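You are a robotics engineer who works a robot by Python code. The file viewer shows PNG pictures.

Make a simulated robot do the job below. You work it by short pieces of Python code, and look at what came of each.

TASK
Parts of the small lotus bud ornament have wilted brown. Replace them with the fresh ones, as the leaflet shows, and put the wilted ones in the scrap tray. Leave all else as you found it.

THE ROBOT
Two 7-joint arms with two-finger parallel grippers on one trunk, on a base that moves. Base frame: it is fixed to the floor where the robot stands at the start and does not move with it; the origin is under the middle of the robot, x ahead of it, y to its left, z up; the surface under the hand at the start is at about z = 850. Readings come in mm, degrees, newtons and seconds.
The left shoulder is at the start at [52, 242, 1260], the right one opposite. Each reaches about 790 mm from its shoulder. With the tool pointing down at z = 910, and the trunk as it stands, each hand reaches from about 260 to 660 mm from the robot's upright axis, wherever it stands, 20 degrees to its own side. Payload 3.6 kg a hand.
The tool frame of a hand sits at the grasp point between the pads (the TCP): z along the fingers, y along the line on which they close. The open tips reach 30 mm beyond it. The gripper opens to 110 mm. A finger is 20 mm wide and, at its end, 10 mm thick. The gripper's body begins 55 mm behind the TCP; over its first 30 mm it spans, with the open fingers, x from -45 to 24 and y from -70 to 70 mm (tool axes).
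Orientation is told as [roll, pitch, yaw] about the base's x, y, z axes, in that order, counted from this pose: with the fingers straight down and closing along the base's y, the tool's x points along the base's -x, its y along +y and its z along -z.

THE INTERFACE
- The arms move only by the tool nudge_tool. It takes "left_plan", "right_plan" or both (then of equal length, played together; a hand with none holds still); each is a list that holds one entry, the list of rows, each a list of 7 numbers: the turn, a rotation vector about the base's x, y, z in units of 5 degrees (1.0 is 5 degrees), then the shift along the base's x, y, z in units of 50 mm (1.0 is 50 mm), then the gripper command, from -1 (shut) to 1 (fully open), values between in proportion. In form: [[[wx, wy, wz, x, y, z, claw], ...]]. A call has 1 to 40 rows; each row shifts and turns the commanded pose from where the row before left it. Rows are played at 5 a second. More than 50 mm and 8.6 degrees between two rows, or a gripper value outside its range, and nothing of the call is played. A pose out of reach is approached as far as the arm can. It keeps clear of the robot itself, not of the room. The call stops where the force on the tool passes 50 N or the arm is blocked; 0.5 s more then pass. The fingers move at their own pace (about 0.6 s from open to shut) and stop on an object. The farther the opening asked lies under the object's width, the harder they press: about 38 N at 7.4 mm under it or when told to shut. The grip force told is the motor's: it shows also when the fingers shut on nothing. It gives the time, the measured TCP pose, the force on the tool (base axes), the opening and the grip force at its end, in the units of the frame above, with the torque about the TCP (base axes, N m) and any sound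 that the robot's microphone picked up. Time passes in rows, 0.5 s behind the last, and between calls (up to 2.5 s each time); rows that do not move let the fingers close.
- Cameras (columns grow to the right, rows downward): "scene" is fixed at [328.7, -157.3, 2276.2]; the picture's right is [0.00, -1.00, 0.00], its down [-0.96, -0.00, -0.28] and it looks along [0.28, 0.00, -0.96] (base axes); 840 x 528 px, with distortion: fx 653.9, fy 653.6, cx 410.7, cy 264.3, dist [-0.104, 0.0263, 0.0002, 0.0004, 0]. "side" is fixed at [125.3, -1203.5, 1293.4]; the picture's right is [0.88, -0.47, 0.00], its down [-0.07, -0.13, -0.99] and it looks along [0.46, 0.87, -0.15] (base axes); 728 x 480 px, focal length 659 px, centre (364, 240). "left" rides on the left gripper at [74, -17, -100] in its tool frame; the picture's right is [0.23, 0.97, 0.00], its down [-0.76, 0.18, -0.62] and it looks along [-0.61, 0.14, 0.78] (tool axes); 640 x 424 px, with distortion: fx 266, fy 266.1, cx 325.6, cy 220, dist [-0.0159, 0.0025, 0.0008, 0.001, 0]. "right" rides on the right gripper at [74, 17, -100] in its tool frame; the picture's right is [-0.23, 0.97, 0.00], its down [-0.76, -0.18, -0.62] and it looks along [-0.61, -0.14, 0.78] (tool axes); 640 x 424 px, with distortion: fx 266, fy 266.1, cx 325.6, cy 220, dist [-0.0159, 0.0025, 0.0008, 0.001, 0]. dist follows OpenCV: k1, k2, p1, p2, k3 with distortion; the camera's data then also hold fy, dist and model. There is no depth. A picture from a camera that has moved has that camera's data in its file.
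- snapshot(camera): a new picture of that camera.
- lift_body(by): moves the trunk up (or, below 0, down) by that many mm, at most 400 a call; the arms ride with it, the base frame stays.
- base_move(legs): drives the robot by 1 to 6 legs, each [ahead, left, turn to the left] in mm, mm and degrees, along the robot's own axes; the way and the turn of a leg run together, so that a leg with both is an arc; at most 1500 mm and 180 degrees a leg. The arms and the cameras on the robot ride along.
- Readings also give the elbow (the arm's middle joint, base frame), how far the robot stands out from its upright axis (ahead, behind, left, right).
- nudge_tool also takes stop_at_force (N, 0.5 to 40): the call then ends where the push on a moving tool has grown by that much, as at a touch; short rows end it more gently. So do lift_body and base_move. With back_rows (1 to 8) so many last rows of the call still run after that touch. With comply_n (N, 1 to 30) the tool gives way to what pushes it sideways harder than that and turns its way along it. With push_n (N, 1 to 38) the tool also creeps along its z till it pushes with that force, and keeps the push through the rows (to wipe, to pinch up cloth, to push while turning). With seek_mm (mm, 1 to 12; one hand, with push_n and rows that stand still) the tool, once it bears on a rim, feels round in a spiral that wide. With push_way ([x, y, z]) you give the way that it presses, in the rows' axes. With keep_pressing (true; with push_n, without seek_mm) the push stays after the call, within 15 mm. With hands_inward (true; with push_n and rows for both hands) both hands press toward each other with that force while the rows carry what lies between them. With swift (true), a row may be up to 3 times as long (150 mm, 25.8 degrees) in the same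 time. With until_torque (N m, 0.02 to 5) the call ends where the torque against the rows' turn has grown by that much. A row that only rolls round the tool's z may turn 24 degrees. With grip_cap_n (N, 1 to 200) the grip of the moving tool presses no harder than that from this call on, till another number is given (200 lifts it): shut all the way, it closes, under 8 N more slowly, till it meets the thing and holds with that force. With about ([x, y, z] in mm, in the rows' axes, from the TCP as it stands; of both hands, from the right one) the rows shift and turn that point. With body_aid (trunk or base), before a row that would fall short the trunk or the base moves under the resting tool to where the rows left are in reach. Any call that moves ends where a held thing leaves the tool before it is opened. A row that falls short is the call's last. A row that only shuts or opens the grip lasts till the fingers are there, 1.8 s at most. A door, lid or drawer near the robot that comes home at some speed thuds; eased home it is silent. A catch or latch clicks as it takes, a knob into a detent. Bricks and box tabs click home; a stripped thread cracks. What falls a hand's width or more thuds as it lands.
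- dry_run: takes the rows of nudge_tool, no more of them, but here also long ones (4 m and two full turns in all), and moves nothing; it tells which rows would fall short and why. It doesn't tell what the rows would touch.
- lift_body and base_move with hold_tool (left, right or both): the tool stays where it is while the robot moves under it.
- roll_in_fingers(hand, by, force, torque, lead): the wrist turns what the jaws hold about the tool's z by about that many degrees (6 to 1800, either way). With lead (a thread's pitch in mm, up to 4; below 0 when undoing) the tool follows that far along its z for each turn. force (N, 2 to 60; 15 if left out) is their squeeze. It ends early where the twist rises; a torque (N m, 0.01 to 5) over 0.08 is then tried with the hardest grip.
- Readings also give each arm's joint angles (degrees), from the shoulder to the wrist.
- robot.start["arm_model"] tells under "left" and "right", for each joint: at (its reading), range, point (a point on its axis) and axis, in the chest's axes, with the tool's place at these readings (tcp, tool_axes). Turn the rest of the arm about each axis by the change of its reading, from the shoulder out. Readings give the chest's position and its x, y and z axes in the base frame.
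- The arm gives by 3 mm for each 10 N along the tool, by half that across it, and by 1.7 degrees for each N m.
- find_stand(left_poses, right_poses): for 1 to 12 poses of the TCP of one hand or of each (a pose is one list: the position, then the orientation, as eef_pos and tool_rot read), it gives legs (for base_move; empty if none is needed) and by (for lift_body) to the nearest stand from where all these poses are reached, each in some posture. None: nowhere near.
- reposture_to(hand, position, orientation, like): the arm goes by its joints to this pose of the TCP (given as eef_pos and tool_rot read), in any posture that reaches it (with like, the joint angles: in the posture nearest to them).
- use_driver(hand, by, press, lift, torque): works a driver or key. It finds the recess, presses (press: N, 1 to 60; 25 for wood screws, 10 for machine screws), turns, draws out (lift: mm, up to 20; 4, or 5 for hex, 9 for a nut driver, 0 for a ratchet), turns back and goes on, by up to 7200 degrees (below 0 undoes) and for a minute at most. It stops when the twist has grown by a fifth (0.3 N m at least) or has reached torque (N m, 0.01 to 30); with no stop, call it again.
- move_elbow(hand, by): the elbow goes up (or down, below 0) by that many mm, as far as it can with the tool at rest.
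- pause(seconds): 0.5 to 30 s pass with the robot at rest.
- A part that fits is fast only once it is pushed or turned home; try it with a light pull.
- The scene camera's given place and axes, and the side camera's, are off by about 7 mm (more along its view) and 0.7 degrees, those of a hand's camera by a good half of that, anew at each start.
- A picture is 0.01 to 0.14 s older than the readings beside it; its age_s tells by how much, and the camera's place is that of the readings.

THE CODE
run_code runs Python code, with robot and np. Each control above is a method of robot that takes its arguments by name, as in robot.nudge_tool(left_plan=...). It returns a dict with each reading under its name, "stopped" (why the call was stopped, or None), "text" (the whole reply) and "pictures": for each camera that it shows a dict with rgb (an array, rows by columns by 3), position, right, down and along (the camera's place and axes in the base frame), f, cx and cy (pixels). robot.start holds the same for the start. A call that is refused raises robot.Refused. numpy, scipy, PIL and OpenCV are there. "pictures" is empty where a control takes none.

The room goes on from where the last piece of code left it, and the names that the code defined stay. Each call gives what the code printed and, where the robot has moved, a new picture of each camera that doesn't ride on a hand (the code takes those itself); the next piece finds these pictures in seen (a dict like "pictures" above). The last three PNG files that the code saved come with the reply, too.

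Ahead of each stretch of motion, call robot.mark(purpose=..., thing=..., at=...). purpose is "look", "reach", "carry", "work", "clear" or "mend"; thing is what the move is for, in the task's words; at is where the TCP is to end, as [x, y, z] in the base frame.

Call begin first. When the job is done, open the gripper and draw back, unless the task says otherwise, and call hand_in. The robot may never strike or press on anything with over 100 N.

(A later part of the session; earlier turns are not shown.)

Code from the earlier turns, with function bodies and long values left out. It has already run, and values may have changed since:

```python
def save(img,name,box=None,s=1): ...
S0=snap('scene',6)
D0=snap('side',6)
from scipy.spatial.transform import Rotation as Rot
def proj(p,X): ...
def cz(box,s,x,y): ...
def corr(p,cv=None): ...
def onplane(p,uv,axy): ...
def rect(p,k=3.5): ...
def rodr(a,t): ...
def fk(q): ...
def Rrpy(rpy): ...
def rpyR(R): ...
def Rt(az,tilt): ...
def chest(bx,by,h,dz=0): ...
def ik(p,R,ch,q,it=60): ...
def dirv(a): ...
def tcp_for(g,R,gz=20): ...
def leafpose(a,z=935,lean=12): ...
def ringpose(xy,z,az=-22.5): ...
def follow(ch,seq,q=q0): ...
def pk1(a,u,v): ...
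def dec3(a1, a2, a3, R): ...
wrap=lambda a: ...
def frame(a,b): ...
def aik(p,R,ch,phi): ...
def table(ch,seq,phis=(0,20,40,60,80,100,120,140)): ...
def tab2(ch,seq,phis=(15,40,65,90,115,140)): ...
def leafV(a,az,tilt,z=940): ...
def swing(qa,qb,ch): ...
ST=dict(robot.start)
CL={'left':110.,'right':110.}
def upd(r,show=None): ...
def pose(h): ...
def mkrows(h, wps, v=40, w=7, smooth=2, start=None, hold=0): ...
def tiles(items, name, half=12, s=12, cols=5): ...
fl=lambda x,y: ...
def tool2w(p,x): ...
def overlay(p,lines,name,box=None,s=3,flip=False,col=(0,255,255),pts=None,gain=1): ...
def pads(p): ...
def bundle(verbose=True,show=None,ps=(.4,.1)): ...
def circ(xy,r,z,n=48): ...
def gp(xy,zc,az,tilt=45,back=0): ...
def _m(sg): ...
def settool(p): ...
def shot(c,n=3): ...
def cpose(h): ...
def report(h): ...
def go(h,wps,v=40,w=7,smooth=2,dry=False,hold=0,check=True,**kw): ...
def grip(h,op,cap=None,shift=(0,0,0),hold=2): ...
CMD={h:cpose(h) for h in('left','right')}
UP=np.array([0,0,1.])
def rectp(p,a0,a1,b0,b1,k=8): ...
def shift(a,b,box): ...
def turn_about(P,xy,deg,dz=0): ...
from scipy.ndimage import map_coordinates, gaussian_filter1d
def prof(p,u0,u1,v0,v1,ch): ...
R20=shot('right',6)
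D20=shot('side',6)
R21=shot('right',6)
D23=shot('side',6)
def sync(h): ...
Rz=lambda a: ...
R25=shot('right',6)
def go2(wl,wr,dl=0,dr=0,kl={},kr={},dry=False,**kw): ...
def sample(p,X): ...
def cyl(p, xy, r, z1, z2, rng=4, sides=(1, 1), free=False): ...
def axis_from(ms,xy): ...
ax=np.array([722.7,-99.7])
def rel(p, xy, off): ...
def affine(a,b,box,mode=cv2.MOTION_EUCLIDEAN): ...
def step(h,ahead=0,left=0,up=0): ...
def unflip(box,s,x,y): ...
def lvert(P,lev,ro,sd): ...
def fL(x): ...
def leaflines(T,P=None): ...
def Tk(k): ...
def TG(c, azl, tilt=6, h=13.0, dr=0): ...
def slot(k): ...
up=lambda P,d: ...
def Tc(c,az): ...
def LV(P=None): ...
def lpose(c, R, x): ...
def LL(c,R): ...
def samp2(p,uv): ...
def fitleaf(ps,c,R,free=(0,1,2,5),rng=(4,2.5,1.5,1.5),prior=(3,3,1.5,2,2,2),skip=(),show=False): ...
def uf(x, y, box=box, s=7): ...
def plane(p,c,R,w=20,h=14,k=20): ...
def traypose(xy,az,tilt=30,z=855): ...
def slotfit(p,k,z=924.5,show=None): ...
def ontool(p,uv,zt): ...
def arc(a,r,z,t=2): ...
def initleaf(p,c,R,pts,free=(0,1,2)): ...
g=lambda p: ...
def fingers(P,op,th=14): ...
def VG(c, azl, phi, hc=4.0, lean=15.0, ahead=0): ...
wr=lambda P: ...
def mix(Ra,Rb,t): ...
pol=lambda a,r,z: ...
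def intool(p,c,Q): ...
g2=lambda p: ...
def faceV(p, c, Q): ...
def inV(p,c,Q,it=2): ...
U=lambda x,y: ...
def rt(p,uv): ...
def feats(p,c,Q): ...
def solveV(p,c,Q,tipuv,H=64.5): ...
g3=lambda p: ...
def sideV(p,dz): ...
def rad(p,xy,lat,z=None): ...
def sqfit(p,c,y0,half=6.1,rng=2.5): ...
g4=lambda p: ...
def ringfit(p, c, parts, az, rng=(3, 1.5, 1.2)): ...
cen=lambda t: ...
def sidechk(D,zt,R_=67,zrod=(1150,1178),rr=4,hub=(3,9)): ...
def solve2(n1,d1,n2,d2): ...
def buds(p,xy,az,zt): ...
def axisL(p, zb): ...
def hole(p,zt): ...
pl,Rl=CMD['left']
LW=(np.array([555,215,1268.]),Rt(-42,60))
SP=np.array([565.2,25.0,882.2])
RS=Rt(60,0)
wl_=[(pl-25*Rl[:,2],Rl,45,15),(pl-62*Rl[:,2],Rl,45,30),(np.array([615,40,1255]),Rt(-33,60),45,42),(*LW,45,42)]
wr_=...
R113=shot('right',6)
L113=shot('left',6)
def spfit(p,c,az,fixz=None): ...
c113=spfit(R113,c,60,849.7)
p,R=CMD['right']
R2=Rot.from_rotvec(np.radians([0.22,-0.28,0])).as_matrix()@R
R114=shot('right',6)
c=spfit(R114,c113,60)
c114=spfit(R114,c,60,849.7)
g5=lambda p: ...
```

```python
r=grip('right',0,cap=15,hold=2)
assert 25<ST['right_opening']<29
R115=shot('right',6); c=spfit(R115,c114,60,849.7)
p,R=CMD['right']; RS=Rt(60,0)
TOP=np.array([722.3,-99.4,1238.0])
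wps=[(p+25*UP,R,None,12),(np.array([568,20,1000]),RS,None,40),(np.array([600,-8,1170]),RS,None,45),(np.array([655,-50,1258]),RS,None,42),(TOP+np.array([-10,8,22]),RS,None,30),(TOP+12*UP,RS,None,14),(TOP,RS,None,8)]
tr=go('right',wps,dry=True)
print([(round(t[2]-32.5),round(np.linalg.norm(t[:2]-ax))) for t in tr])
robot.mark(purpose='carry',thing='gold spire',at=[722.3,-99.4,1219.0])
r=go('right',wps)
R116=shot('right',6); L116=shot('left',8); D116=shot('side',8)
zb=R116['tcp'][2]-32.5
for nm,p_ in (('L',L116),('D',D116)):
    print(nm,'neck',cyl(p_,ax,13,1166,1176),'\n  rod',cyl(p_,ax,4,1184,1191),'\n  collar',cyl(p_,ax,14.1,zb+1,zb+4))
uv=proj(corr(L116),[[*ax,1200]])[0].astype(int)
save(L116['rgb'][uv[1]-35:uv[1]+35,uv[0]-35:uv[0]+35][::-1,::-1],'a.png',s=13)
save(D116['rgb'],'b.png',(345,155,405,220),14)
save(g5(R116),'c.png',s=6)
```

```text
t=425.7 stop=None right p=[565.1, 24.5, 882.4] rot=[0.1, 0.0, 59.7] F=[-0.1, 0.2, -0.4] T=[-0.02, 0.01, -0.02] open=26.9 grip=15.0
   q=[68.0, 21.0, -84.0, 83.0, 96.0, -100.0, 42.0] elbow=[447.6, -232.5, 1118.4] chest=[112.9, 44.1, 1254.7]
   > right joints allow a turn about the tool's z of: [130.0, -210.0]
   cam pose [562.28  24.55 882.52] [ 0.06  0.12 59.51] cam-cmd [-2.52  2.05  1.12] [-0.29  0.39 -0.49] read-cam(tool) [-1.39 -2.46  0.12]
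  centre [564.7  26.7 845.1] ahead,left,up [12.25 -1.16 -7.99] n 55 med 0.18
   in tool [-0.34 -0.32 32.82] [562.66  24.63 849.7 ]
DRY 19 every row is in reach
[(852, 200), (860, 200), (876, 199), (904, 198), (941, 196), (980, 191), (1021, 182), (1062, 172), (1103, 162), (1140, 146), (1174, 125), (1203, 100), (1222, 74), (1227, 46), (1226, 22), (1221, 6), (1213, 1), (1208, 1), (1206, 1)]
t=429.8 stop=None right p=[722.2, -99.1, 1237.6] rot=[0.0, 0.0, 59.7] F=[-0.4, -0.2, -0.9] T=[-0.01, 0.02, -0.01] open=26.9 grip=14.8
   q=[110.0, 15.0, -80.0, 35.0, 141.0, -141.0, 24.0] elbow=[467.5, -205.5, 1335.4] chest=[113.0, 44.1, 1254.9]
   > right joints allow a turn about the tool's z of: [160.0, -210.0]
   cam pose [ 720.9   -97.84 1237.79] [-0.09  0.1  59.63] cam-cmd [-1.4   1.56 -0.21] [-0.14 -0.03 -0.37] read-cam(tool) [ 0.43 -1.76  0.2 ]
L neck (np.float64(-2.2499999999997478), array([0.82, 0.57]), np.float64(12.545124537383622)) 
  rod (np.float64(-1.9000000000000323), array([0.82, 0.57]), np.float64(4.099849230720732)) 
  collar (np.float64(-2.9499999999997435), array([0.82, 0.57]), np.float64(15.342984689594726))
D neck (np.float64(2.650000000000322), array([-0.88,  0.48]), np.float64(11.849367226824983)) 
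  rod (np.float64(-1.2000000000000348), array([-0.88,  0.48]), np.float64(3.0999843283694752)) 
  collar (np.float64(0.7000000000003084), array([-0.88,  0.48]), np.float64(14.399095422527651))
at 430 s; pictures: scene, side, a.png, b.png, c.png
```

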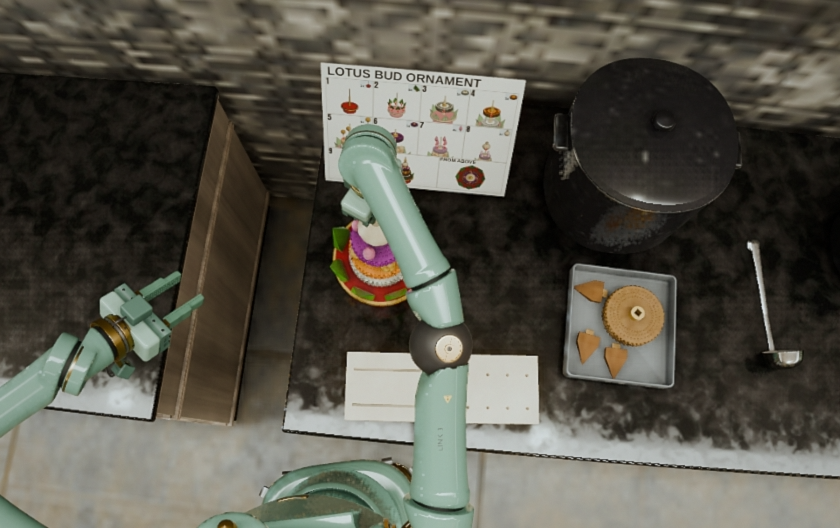

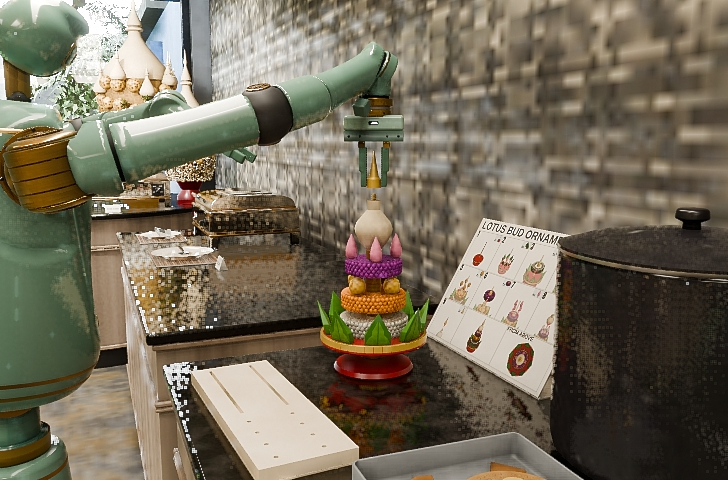

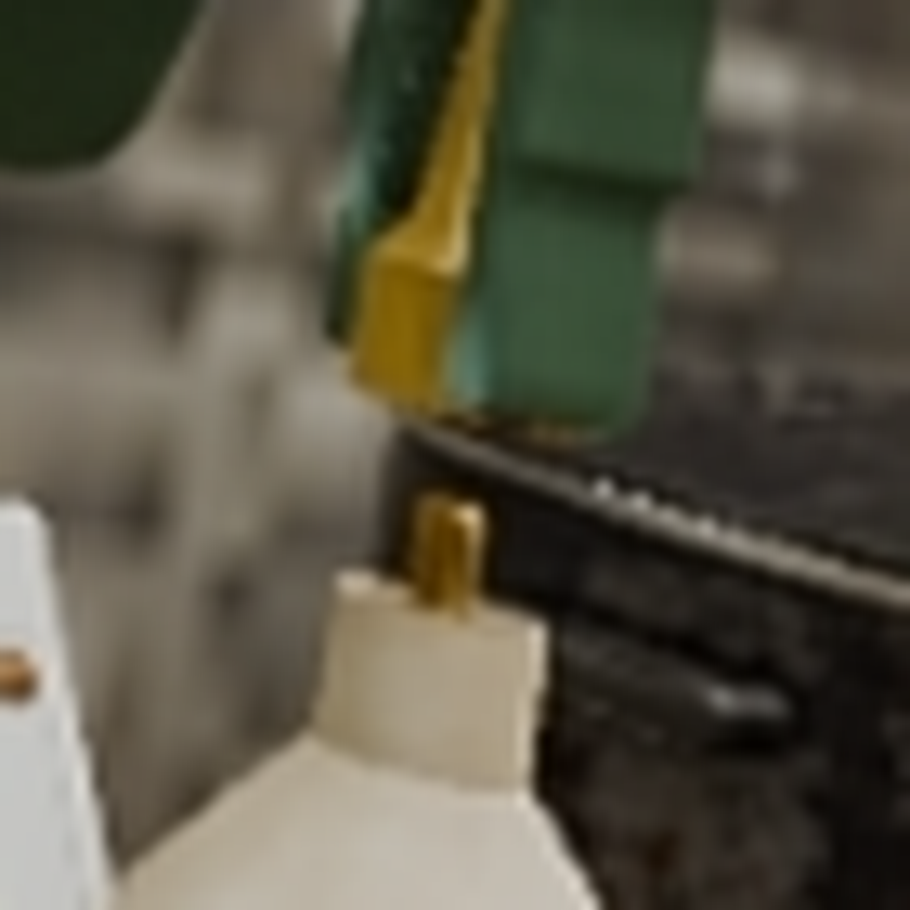

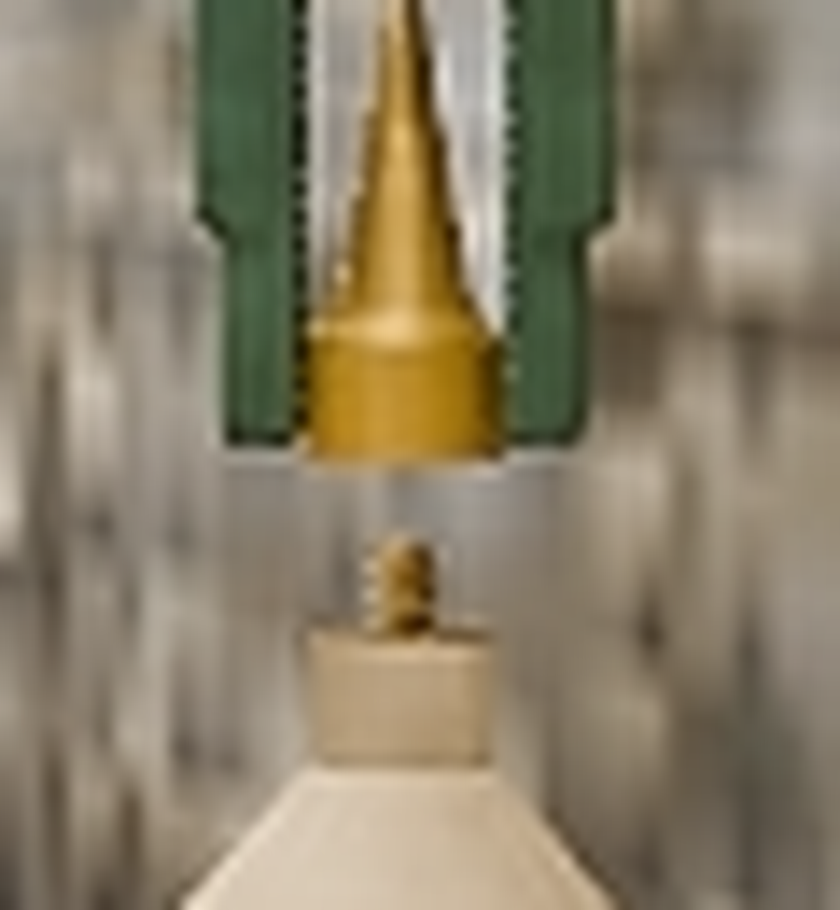

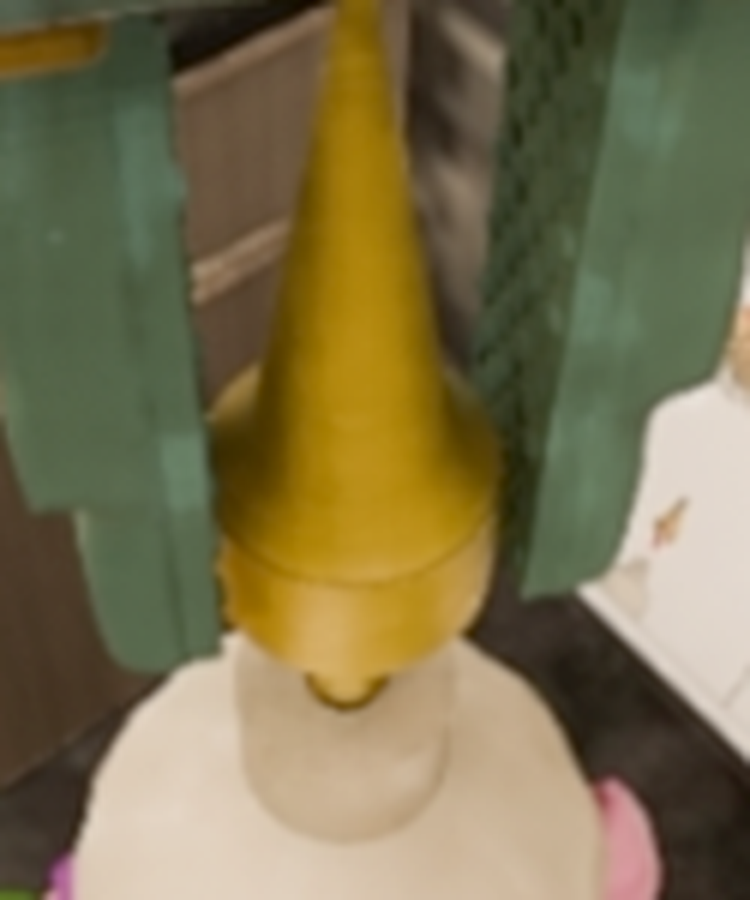

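```python
p,R=CMD['right']; p1=p+np.array([-0.15,-0.2,-7])
robot.mark(purpose='work',thing='gold spire',at=[722.3,-99.4,1213.0])
r=go('right',[(p1,R,None,3.5),(p1-17*UP,R,None,1.5)],smooth=0,stop_at_force=2.5)
R117=shot('right',6); L117=shot('left',8); D117=shot('side',8)
save(L117['rgb'][uv[1]-35:uv[1]+35,uv[0]-35:uv[0]+35][::-1,::-1],'a.png',s=13)
save(np.hstack([D117['rgb'][155:220,345:405],D23['rgb'][155:220,345:405]]),'b.png',s=13)
print(r['text'])
```

```text
t=432.7 stop=stopped in row 12 (right hand): the force on the tool changed by as much as was asked; the commanded pose now lies on the row's line, as far along as the tool got right p=[722.3, -98.9, 1220.3] rot=[0.1, 0.1, 59.7] F=[-3.9, 0.0, -3.9] T=[0.0, 0.04, 0.0] open=26.9 grip=15.0
   q=[108.0, 17.0, -80.0, 39.0, 139.0, -138.0, 24.0] elbow=[469.0, -216.0, 1319.6] chest=[112.5, 44.0, 1254.9]
   > right joints allow a turn about the tool's z of: [160.0, -210.0]
   > stopped in row 12 (right hand): the force on the tool changed by as much as was asked; the commanded pose now lies on the row's line, as far along as the tool got
   cam pose [ 720.78  -98.12 1220.05] [-0.01  0.04 59.59] cam-cmd [0. 0. 0.] [0. 0. 0.] read-cam(tool) [-0.09 -1.71 -0.25]
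time: 432.7
left_eef_pos: [552.8, 214.7, 1268.4]
left_tool_rot: [0.3, -60.3, -42.5]
left_force: [-0.7, -0.3, 0.0]
left_wrist_torque: [0.01, 0.02, -0.03]
left_opening: 45.5
left_grasp_force: 0.0
left_joint angles: [108.9, 55.1, -84.4, 119.8, -108.9, 50.2, -169.5]
left_elbow: [261.1, 551.5, 1302.6]
right_eef_pos: [722.3, -98.9, 1220.3]
right_tool_rot: [0.1, 0.1, 59.7]
right_force: [-3.9, 0.0, -3.9]
right_wrist_torque: [0.0, 0.04, 0.0]
right_opening: 26.9
right_grasp_force: 15.0
right_joint angles: [107.5, 17.2, -79.5, 39.4, 139.1, -138.2, 23.7]
right_elbow: [469.0, -216.0, 1319.6]
right joints allow a turn about the tool's z of: [160.0, -210.0]
trunk travel left (down, up): [-368.0, 395.0]
robot x, y, heading: [81.4, 41.2, 8.0]
stands out: [676.0, 306.0, 545.0, 374.0]
chest position: [112.5, 44.0, 1254.9]
chest axes: [[0.9858, 0.1396, -0.0934], [-0.1402, 0.9901, 0.0], [0.0925, 0.0131, 0.9956]]
stopped in row 12 (right hand): the force on the tool changed by as much as was asked; the commanded pose now lies on the row's line, as far along as the tool got
at 433 s; pictures: scene, side, a.png, b.png
```

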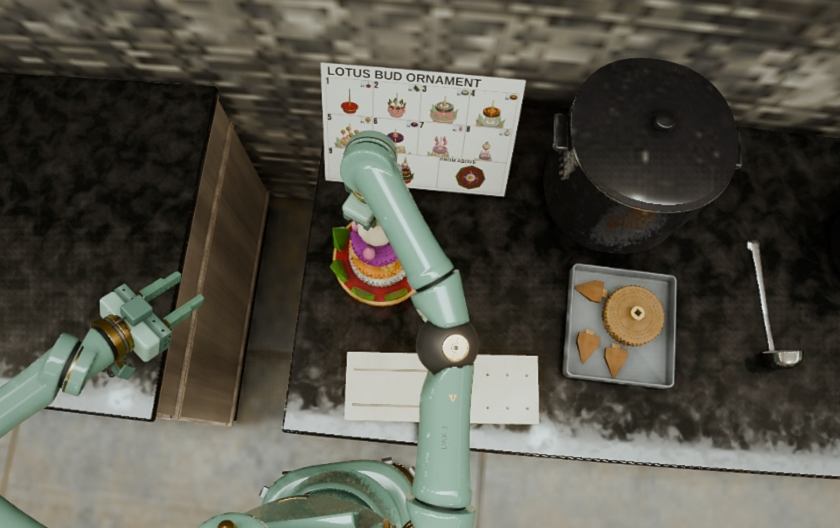

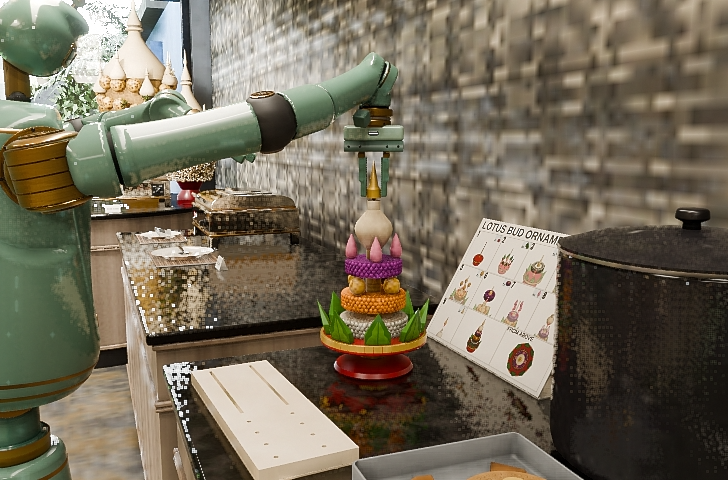

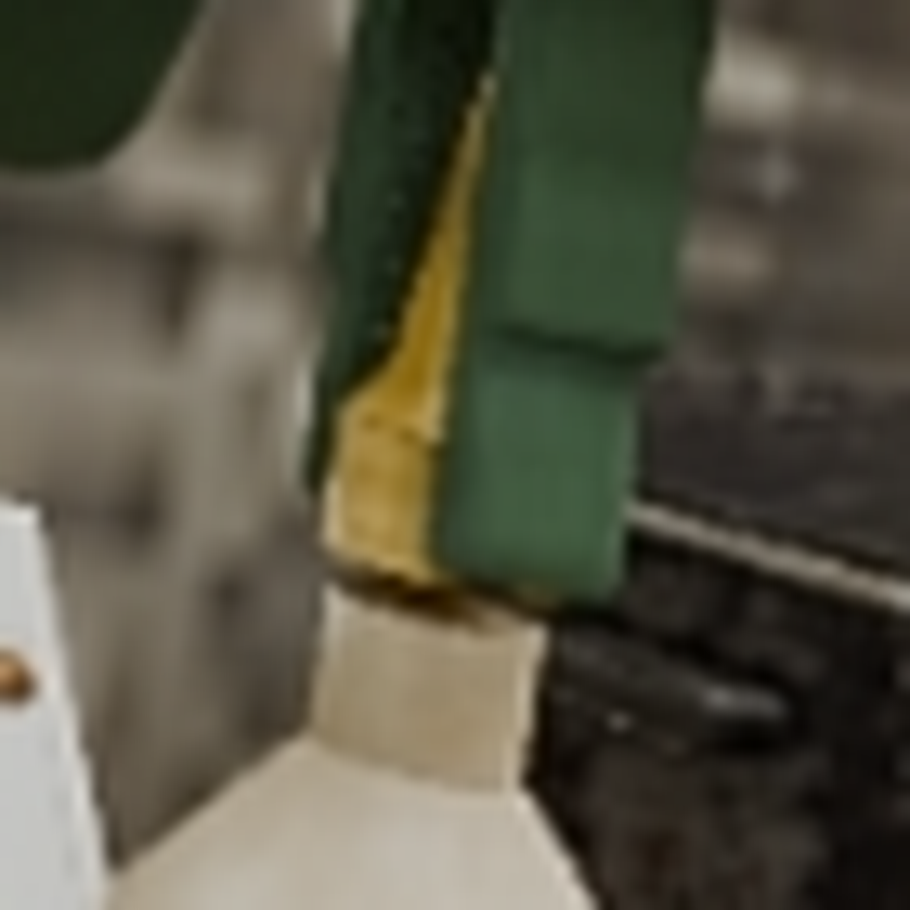

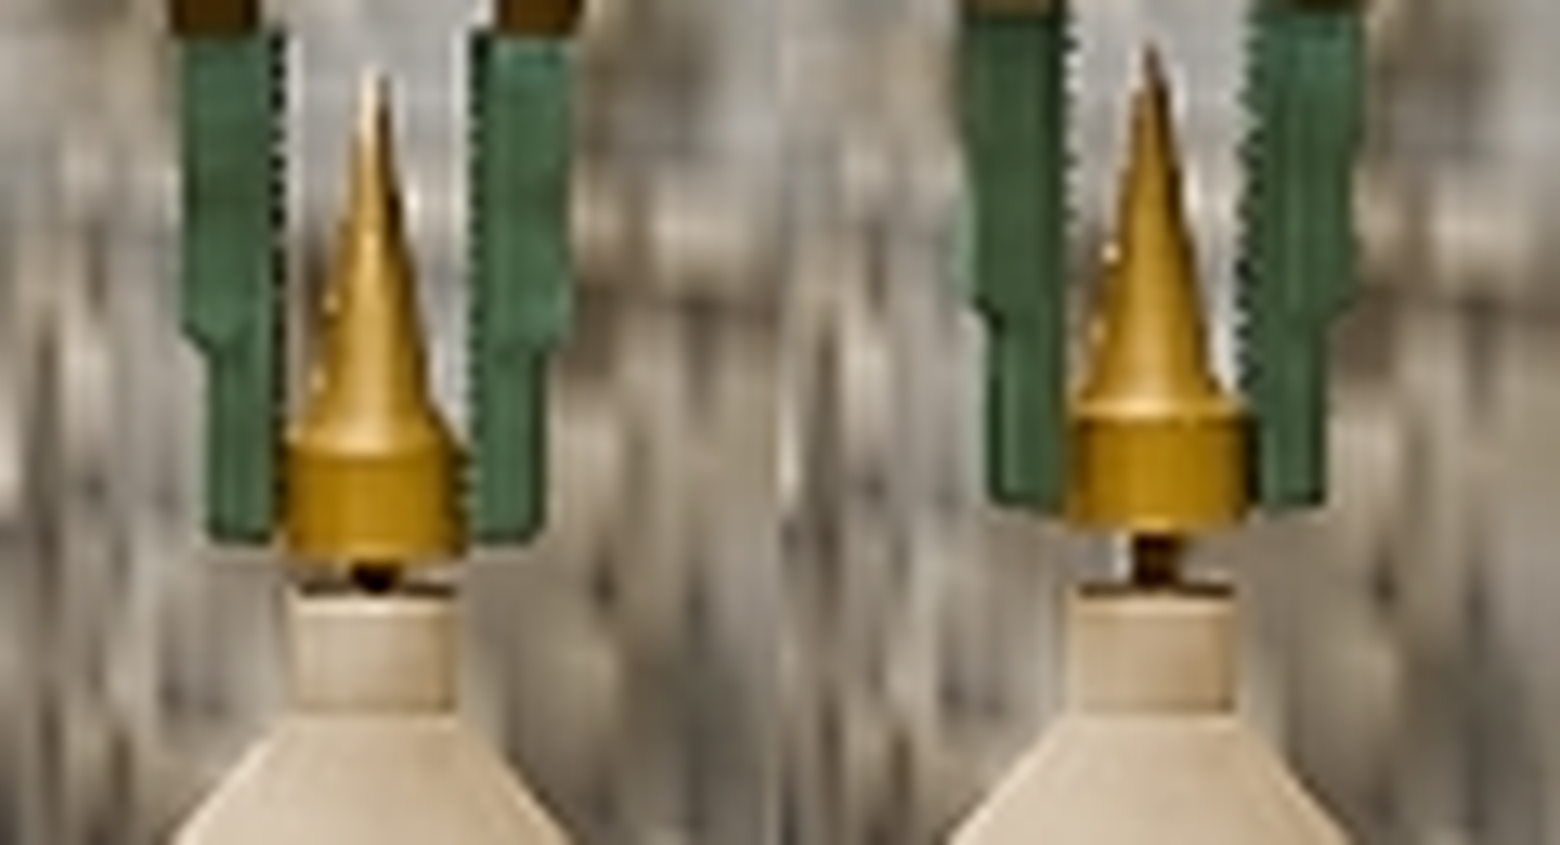

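```python
rows=[[0,0,0,-0.55/50,0,-0.9/50,-1]]+[[0,0,-15/5,0,0,-1.25*15/360/50,-1]]*9+[[0,0,0,0,0,0,-1]]*2
print(robot.dry_run(right_plan=[rows])['text'])
r=robot.nudge_tool(right_plan=[rows],until_torque=0.12); upd(r,'right')
R118=shot('right',4); D118=shot('side',8); print(R118['tcp'])
save(np.hstack([D117['rgb'][155:240,345:405],D118['rgb'][155:240,345:405]]),'a.png',s=11)
```

```text
every row is in reach
t=435.2 stop=None right p=[721.3, -99.5, 1218.7] rot=[0.1, 0.3, -75.2] F=[1.3, 1.7, -1.7] T=[-0.01, -0.07, -0.04] open=26.9 grip=15.1
   q=[117.0, 17.0, -107.0, 40.0, 154.0, -122.0, 147.0] elbow=[462.1, -215.0, 1355.3] chest=[113.2, 44.4, 1254.9]
   > right joints allow a turn about the tool's z of: [30.0, -350.0]
[ 721.07  -98.76 1219.47]
at 435 s; pictures: scene, side, a.png
```

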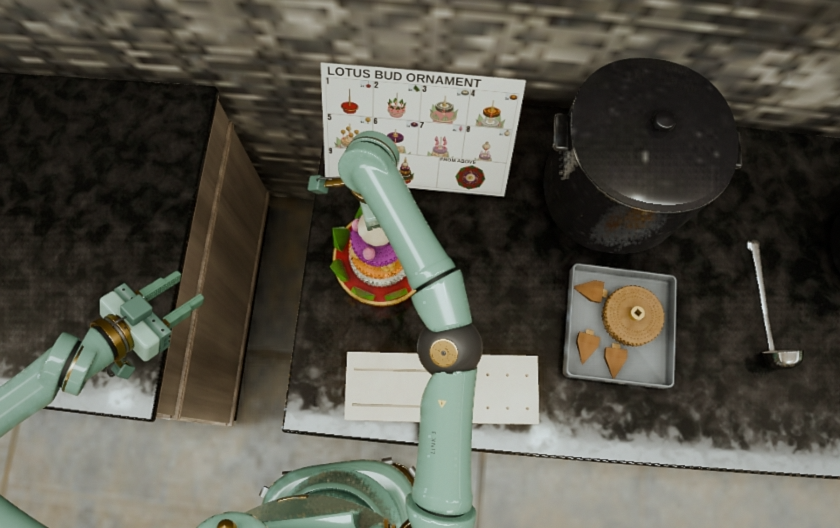

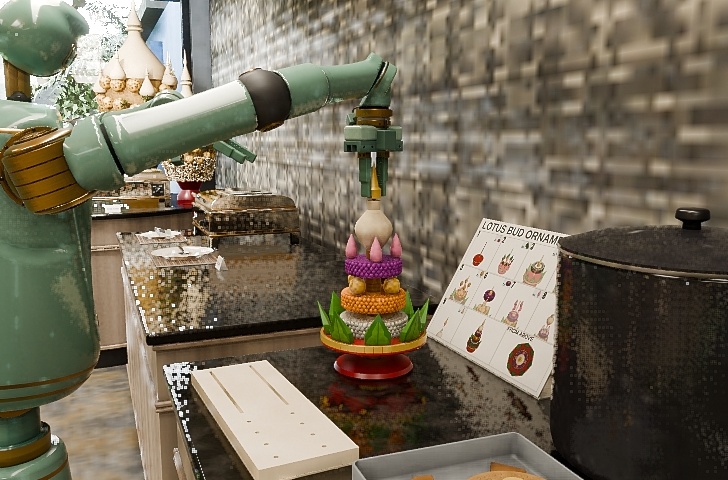

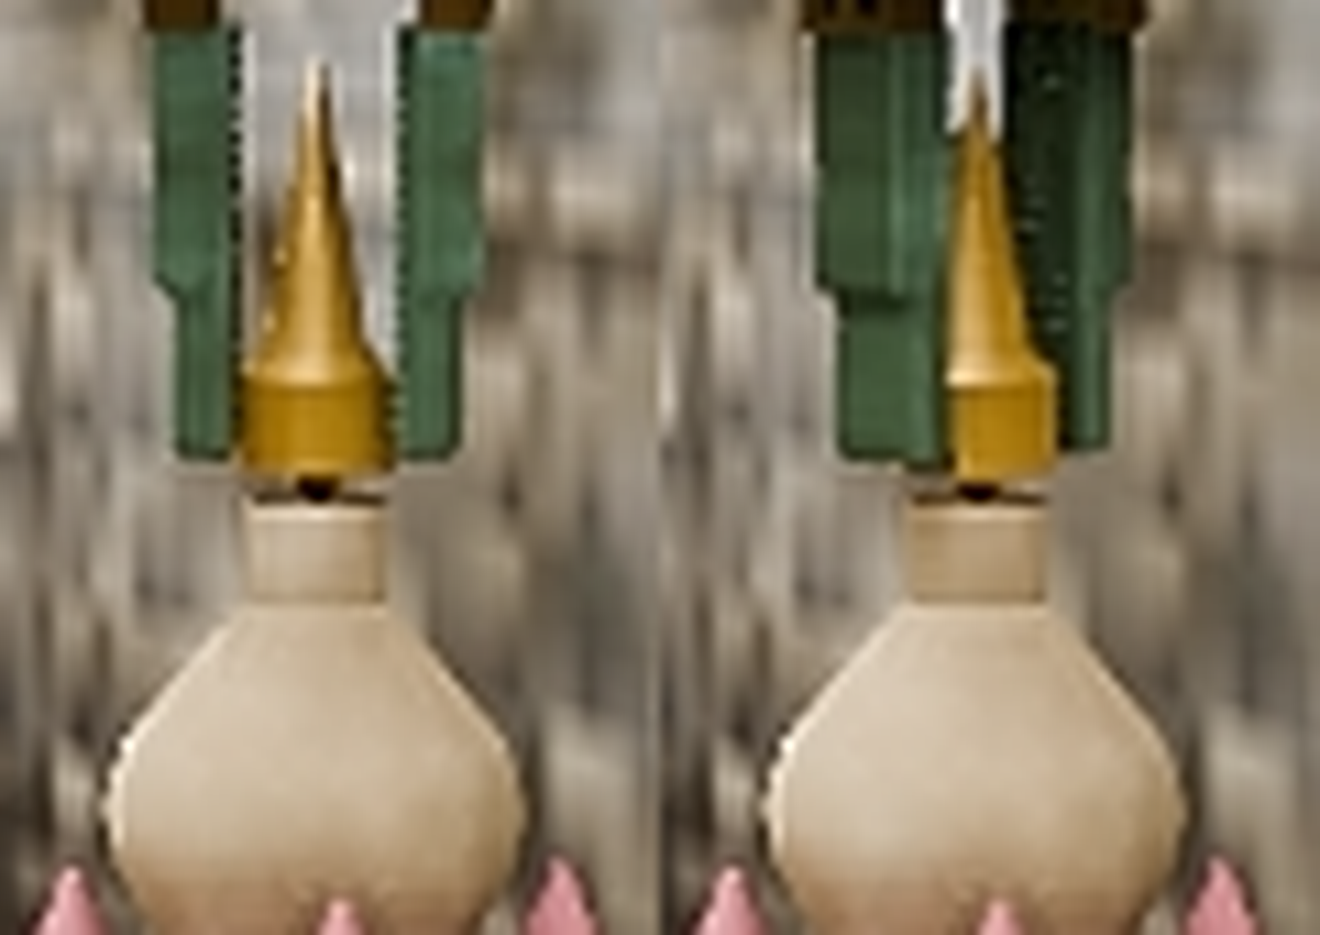

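```python
robot.mark(purpose='work',thing='gold spire',at=[721.5,-99.3,1213.0])
r=robot.roll_in_fingers(hand='right',by=1800,force=15,torque=0.15,lead=1.25); upd(r,'right')
R119=shot('right',4); D119=shot('side',8); print(R119['tcp'])
save(np.hstack([D118['rgb'][155:240,345:405],D119['rgb'][155:240,345:405],D20['rgb'][155:240,345:405]]),'a.png',s=9)
```

```text
t=501.4 stop=None right p=[721.8, -98.1, 1215.2] rot=[0.3, -0.2, -85.4] F=[0.1, 0.4, -0.5] T=[-0.01, -0.01, 0.01] open=42.1 grip=0.0
   q=[114.0, 18.0, -101.0, 41.0, 149.0, -124.0, 160.0] elbow=[467.2, -221.5, 1345.5] chest=[112.8, 44.1, 1254.9]
   > fingers rolled: 1090.0
   > strokes: 7
[ 720.74  -98.72 1214.28]
at 501 s; pictures: scene, side, a.png
```

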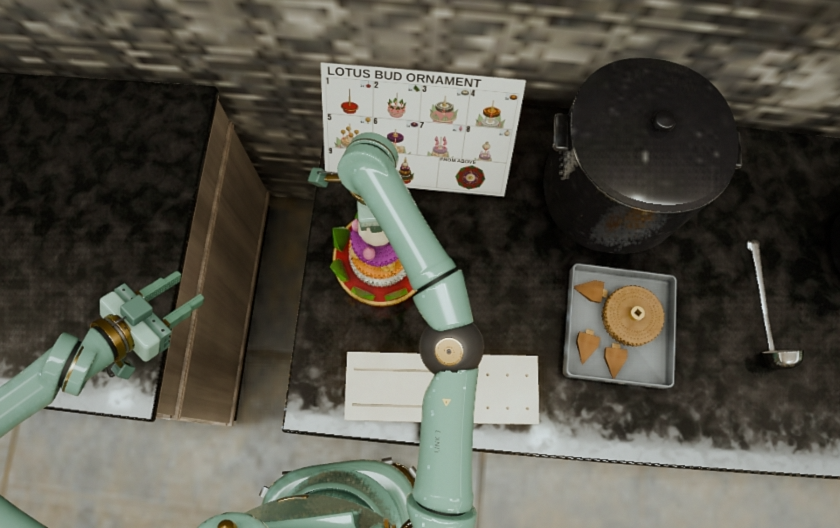

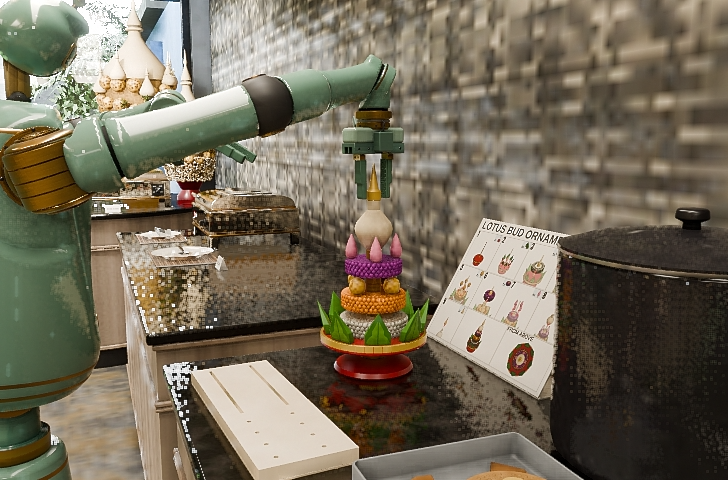

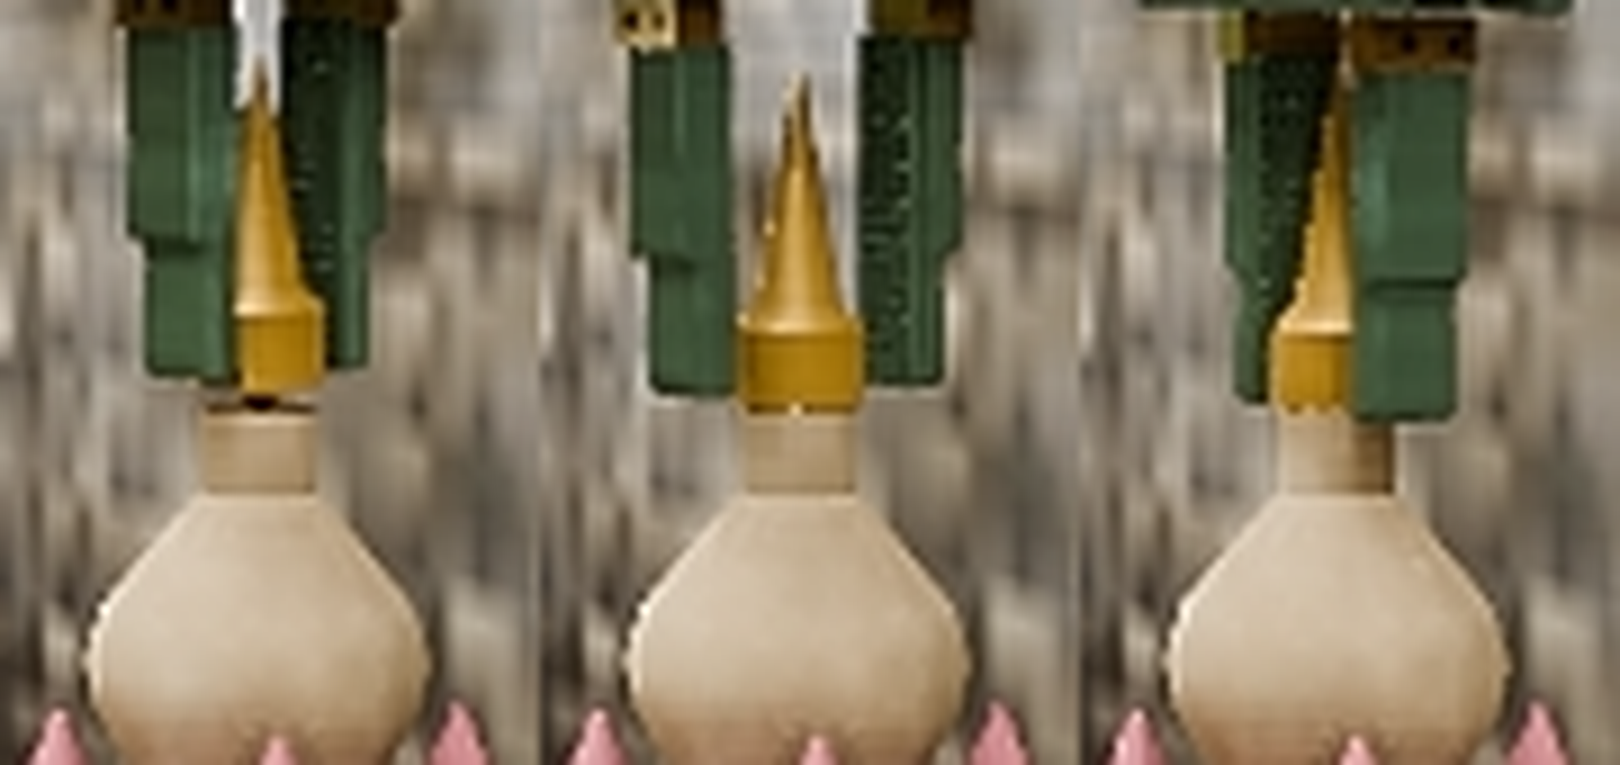

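```python
print(r['text'].split('\n')[-4:])
r=robot.roll_in_fingers(hand='right',by=1000,force=15,torque=0.15,lead=1.25); upd(r,'right')
R120=shot('right',4); D120=shot('side',8); print(R120['tcp'])
save(np.hstack([D119['rgb'][155:240,345:405],D120['rgb'][155:240,345:405],D0['rgb'][155:240,345:405]]),'a.png',s=9)
print(r['text'].split('\n')[-5:])
```

```text
['chest position: [112.8, 44.1, 1254.9]', 'chest axes: [[0.9857, 0.1397, -0.0937], [-0.1404, 0.9901, 0.0], [0.0928, 0.0132, 0.9956]]', 'fingers rolled: 1090.0', 'strokes: 7']
t=533.1 stop=the twist at the wrist rose to the torque asked for right p=[721.6, -97.5, 1213.2] rot=[-0.5, -0.5, 43.3] F=[0.7, -0.8, -0.3] T=[0.01, 0.01, -0.01] open=41.8 grip=0.0
   q=[104.0, 18.0, -72.0, 42.0, 135.0, -141.0, 43.0] elbow=[473.1, -217.1, 1311.0] chest=[112.9, 44.1, 1254.9]
   > fingers rolled: 259.0
   > strokes: 4
   > stopped: the twist at the wrist rose to the torque asked for
[ 721.05  -96.81 1213.77]
['chest position: [112.9, 44.1, 1254.9]', 'chest axes: [[0.9857, 0.1397, -0.0937], [-0.1404, 0.9901, 0.0], [0.0928, 0.0132, 0.9956]]', 'fingers rolled: 259.0', 'strokes: 4', 'stopped: the twist at the wrist rose to the torque asked for']
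at 533 s; pictures: scene, side, a.png
```

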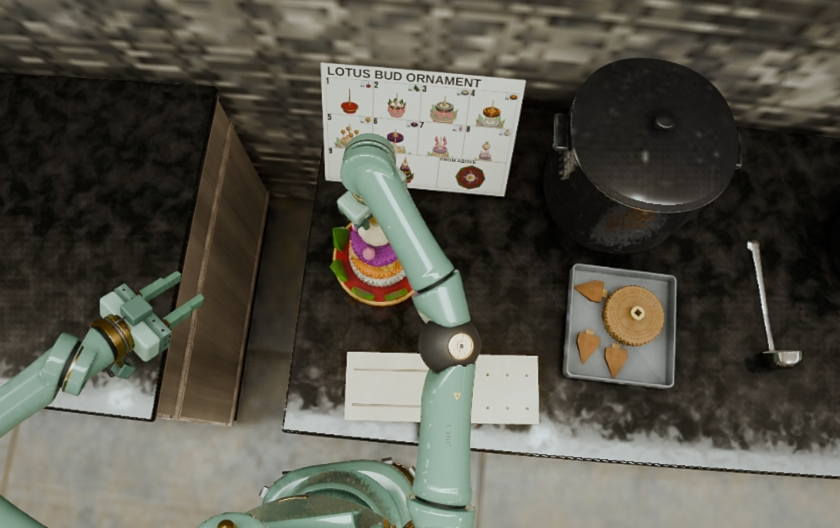

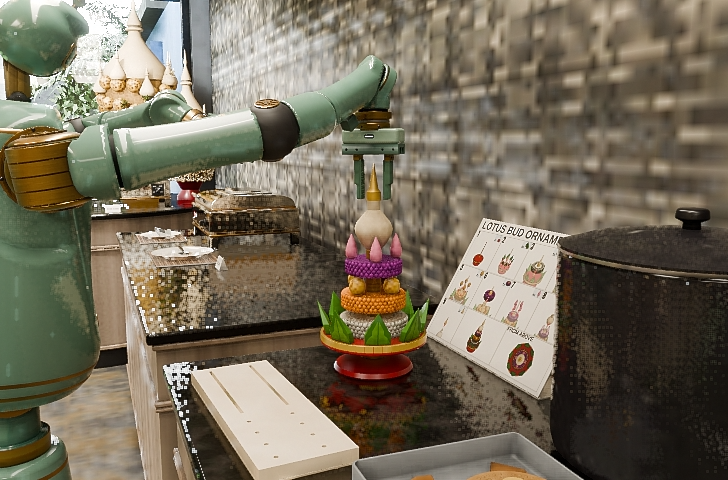

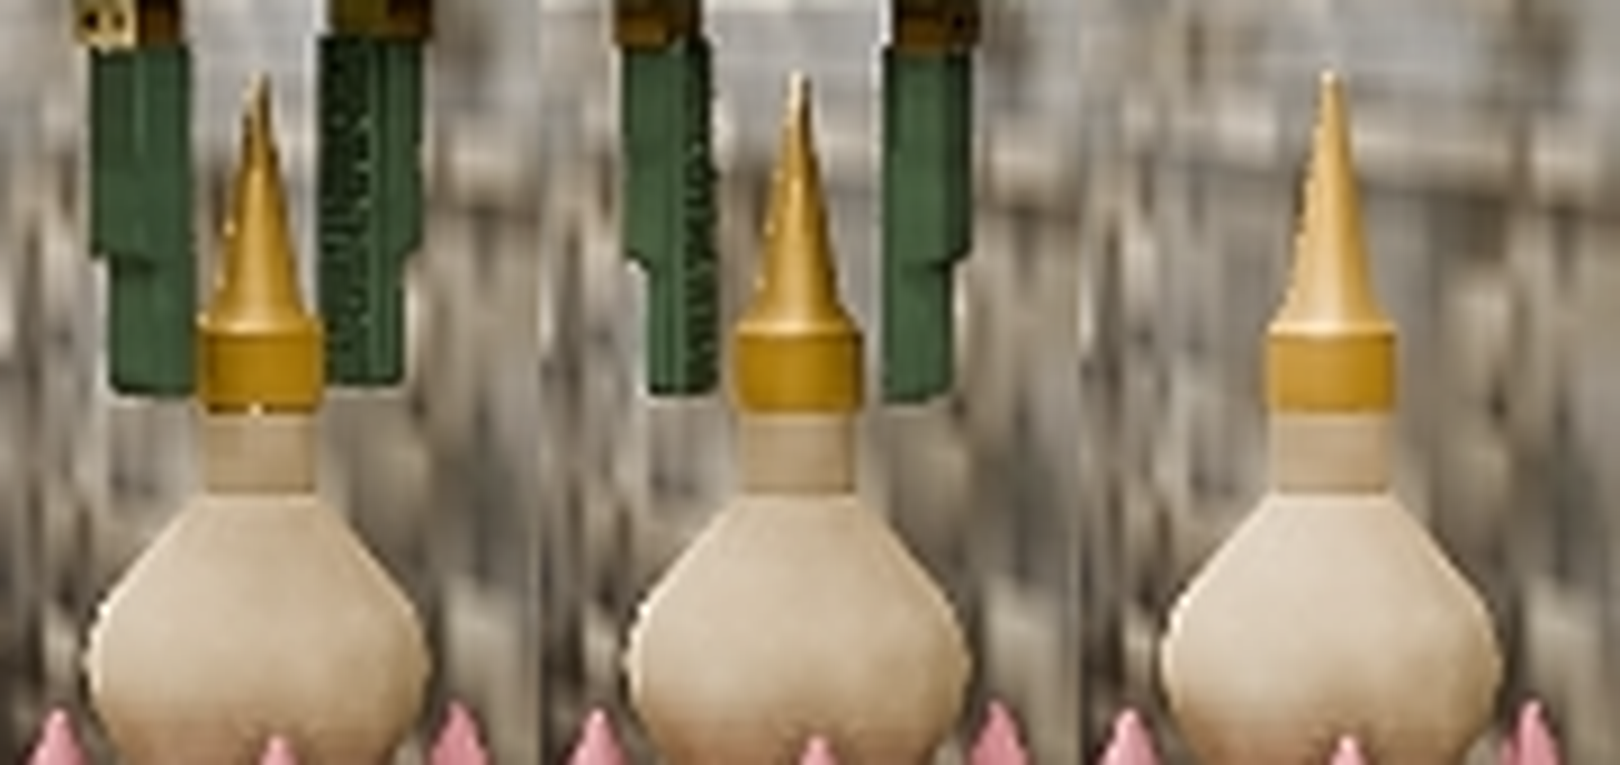

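```python
def prof(p):
    z=np.arange(1155,1206,0.1); q=corr(p); d=np.r_[ax-q['position'][:2],0]; d/=np.linalg.norm(d); n=np.array([-d[1],d[0],0])
    I=sample(p,np.r_[ax,0]-13.5*d+z[:,None,None]*UP+np.linspace(-6,4,11)[None,:,None]*n).mean(1)
    G=np.linalg.norm(gaussian_filter1d(I,8,axis=0,order=1),axis=1)
    return [round(float(z[m][G[m].argmax()]),1) for m in (abs(z-1163.5)<4,abs(z-1181.5)<4,abs(z-1198)<4)]
for k in ('D0','D1','D3','D119','D120'): print(k,prof(globals()[k]))
g6=lambda p:(255*(p['rgb']/255)**0.9)[::-1,::-1][185:290,275:365]
save(np.hstack([g6(R21),g6(R119),g6(R120)]),'a.png',s=6)
L120=shot('left',8); save(L120['rgb'][uv[1]-35:uv[1]+35,uv[0]-35:uv[0]+35][::-1,::-1],'b.png',s=13)
def necks(p):
    az=rpyR(p['R'])[2]
    a=ringfit(p,np.r_[721.8,-98.8,1197.3],[(14.15,0,110,250)],az,rng=(4,2,1.2))
    q=corr(p); o=q['position']; a=o+(a-o)*(1197.3-o[2])/(a[2]-o[2]); d=np.r_[a[:2]-o[:2],0]; d/=np.linalg.norm(d)
    out=[]
    for r_,z0 in ((14.15,1180.5),(13,1163.5)):
        z=np.arange(z0-5,z0+5,0.05); n=np.array([-d[1],d[0],0]); I=sample(p,np.r_[a[:2],0]-r_*d+z[:,None,None]*UP+np.linspace(-1.5,1.5,7)[None,:,None]*n).mean(1)
        G=np.linalg.norm(gaussian_filter1d(I,12,axis=0,order=1),axis=1); G[:15]=0;G[-15:]=0; out.append(round(z[G.argmax()],2))
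    print('  collar bottom, neck bottom',out,'diff',round(out[0]-out[1],2))
for p_ in (R20,R21,R119,R120): necks(p_)
```

```text
D0 [1163.9, 1181.2, 1197.8]
D1 [1163.9, 1181.2, 1197.8]
D3 [1163.9, 1181.2, 1200.1]
D119 [1163.9, 1181.1, 1198.1]
D120 [1163.7, 1181.2, 1197.9]
  centre [ 723.5  -98.5 1195.5] ahead,left,up [ 9.38 -1.28 15.49] n 32 med 0.11
  collar bottom, neck bottom [np.float64(1180.45), np.float64(1162.25)] diff 18.2
  centre [ 722.7  -99.1 1195.5] ahead,left,up [11.25 -0.25 12.53] n 31 med 0.12
  collar bottom, neck bottom [np.float64(1180.25), np.float64(1161.8)] diff 18.45
  centre [ 720.  -102.5 1193.7] ahead,left,up [12.75 -1.15  9.  ] n 32 med 0.16
  collar bottom, neck bottom [np.float64(1180.95), np.float64(1162.8)] diff 18.15
  centre [ 723.9  -96.1 1193.9] ahead,left,up [11.42 -1.13  9.68] n 29 med 0.1
  collar bottom, neck bottom [np.float64(1180.7), np.float64(1162.8)] diff 17.9
at 533 s; pictures: a.png, b.png
```

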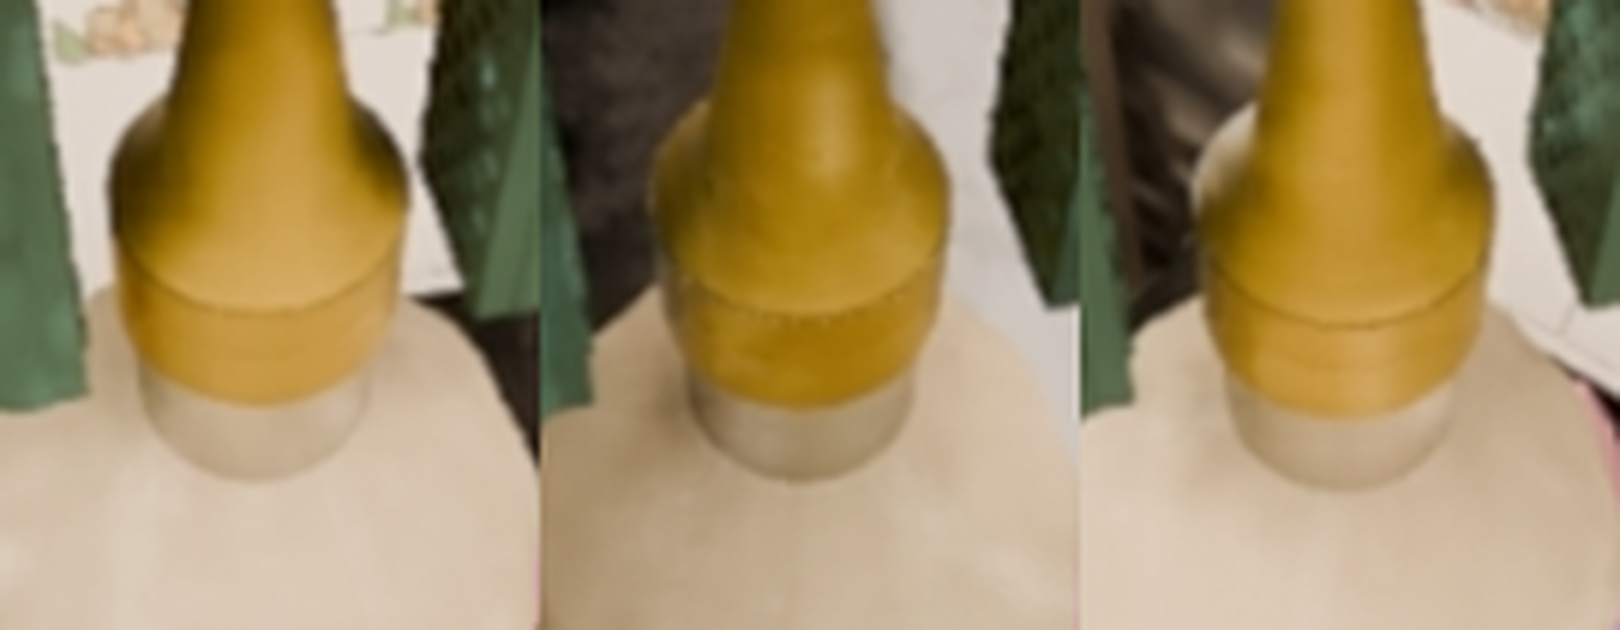

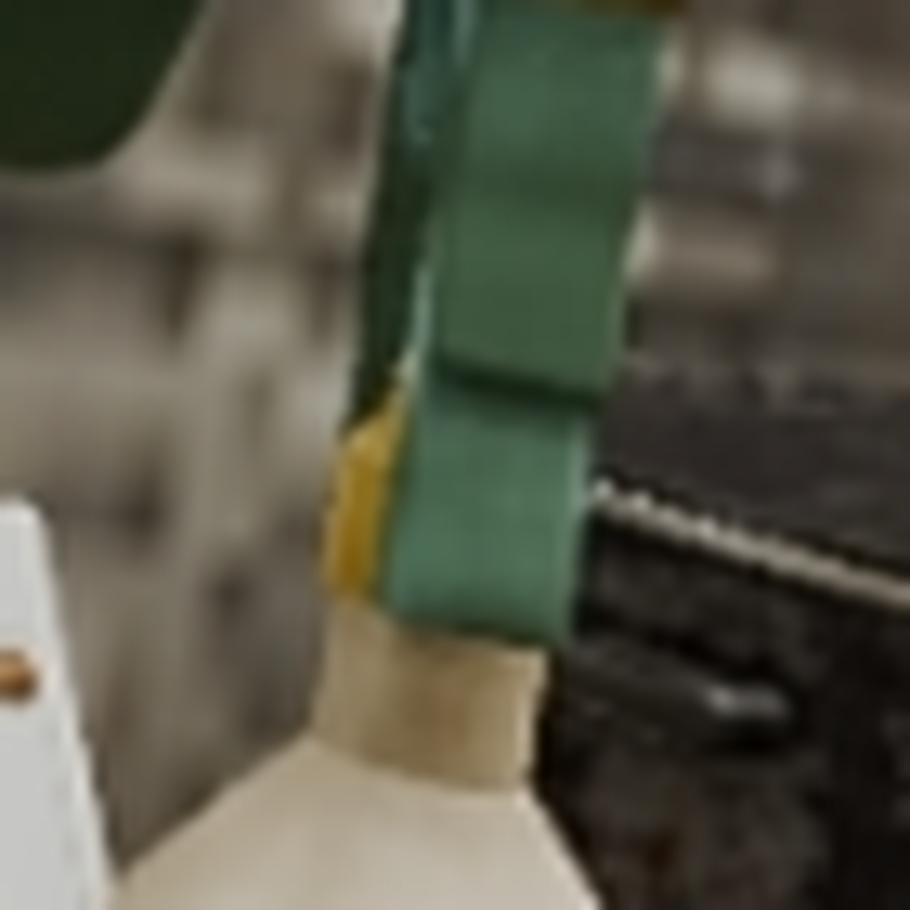

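```python
CL['right']=42; sync('right'); p,R=CMD['right']; b=dirv(43.3+180)
END=(np.array([540,-300,1200.]),Rt(15,20))
wps=[(p+16*UP+3*b,R,50,12),(p+30*UP+45*b,R,62,25),(p+25*UP+130*b,Rt(32,8),72,40),(*END,80,40)]
robot.mark(purpose='clear',thing='gold spire',at=END[0].tolist())
r=go('right',wps)
SF=shot('scene',6); DF=shot('side',6); LF=shot('left',6)
save(np.hstack([S0['rgb'][170:440,300:700],SF['rgb'][170:440,300:700]]),'a.png',s=2.3)
save(np.hstack([D0['rgb'][155:390,305:445],DF['rgb'][155:390,305:445]]),'b.png',s=5)
save(LF['rgb'][::-1,::-1],'c.png',(220,240,520,424),4)
```

```text
t=536.1 stop=None right p=[540.0, -298.7, 1201.2] rot=[-0.2, -20.0, 15.0] F=[-0.3, -0.4, 0.2] T=[0.02, 0.04, 0.02] open=79.9 grip=0.1
   q=[100.0, 83.0, -69.0, 118.0, 131.0, -116.0, 67.0] elbow=[270.1, -485.6, 1269.2] chest=[112.7, 43.9, 1254.9]
   > right joints allow a turn about the tool's z of: [100.0, -240.0]
   cam pose [ 539.95 -300.8  1200.8 ] [ -0.22 -20.    14.87] cam-cmd [-0.05 -0.8   0.8 ] [-0.2  -0.05 -0.2 ] read-cam(tool) [-0.69  2.01 -0.19]
at 536 s; pictures: scene, side, a.png, b.png, c.png
```

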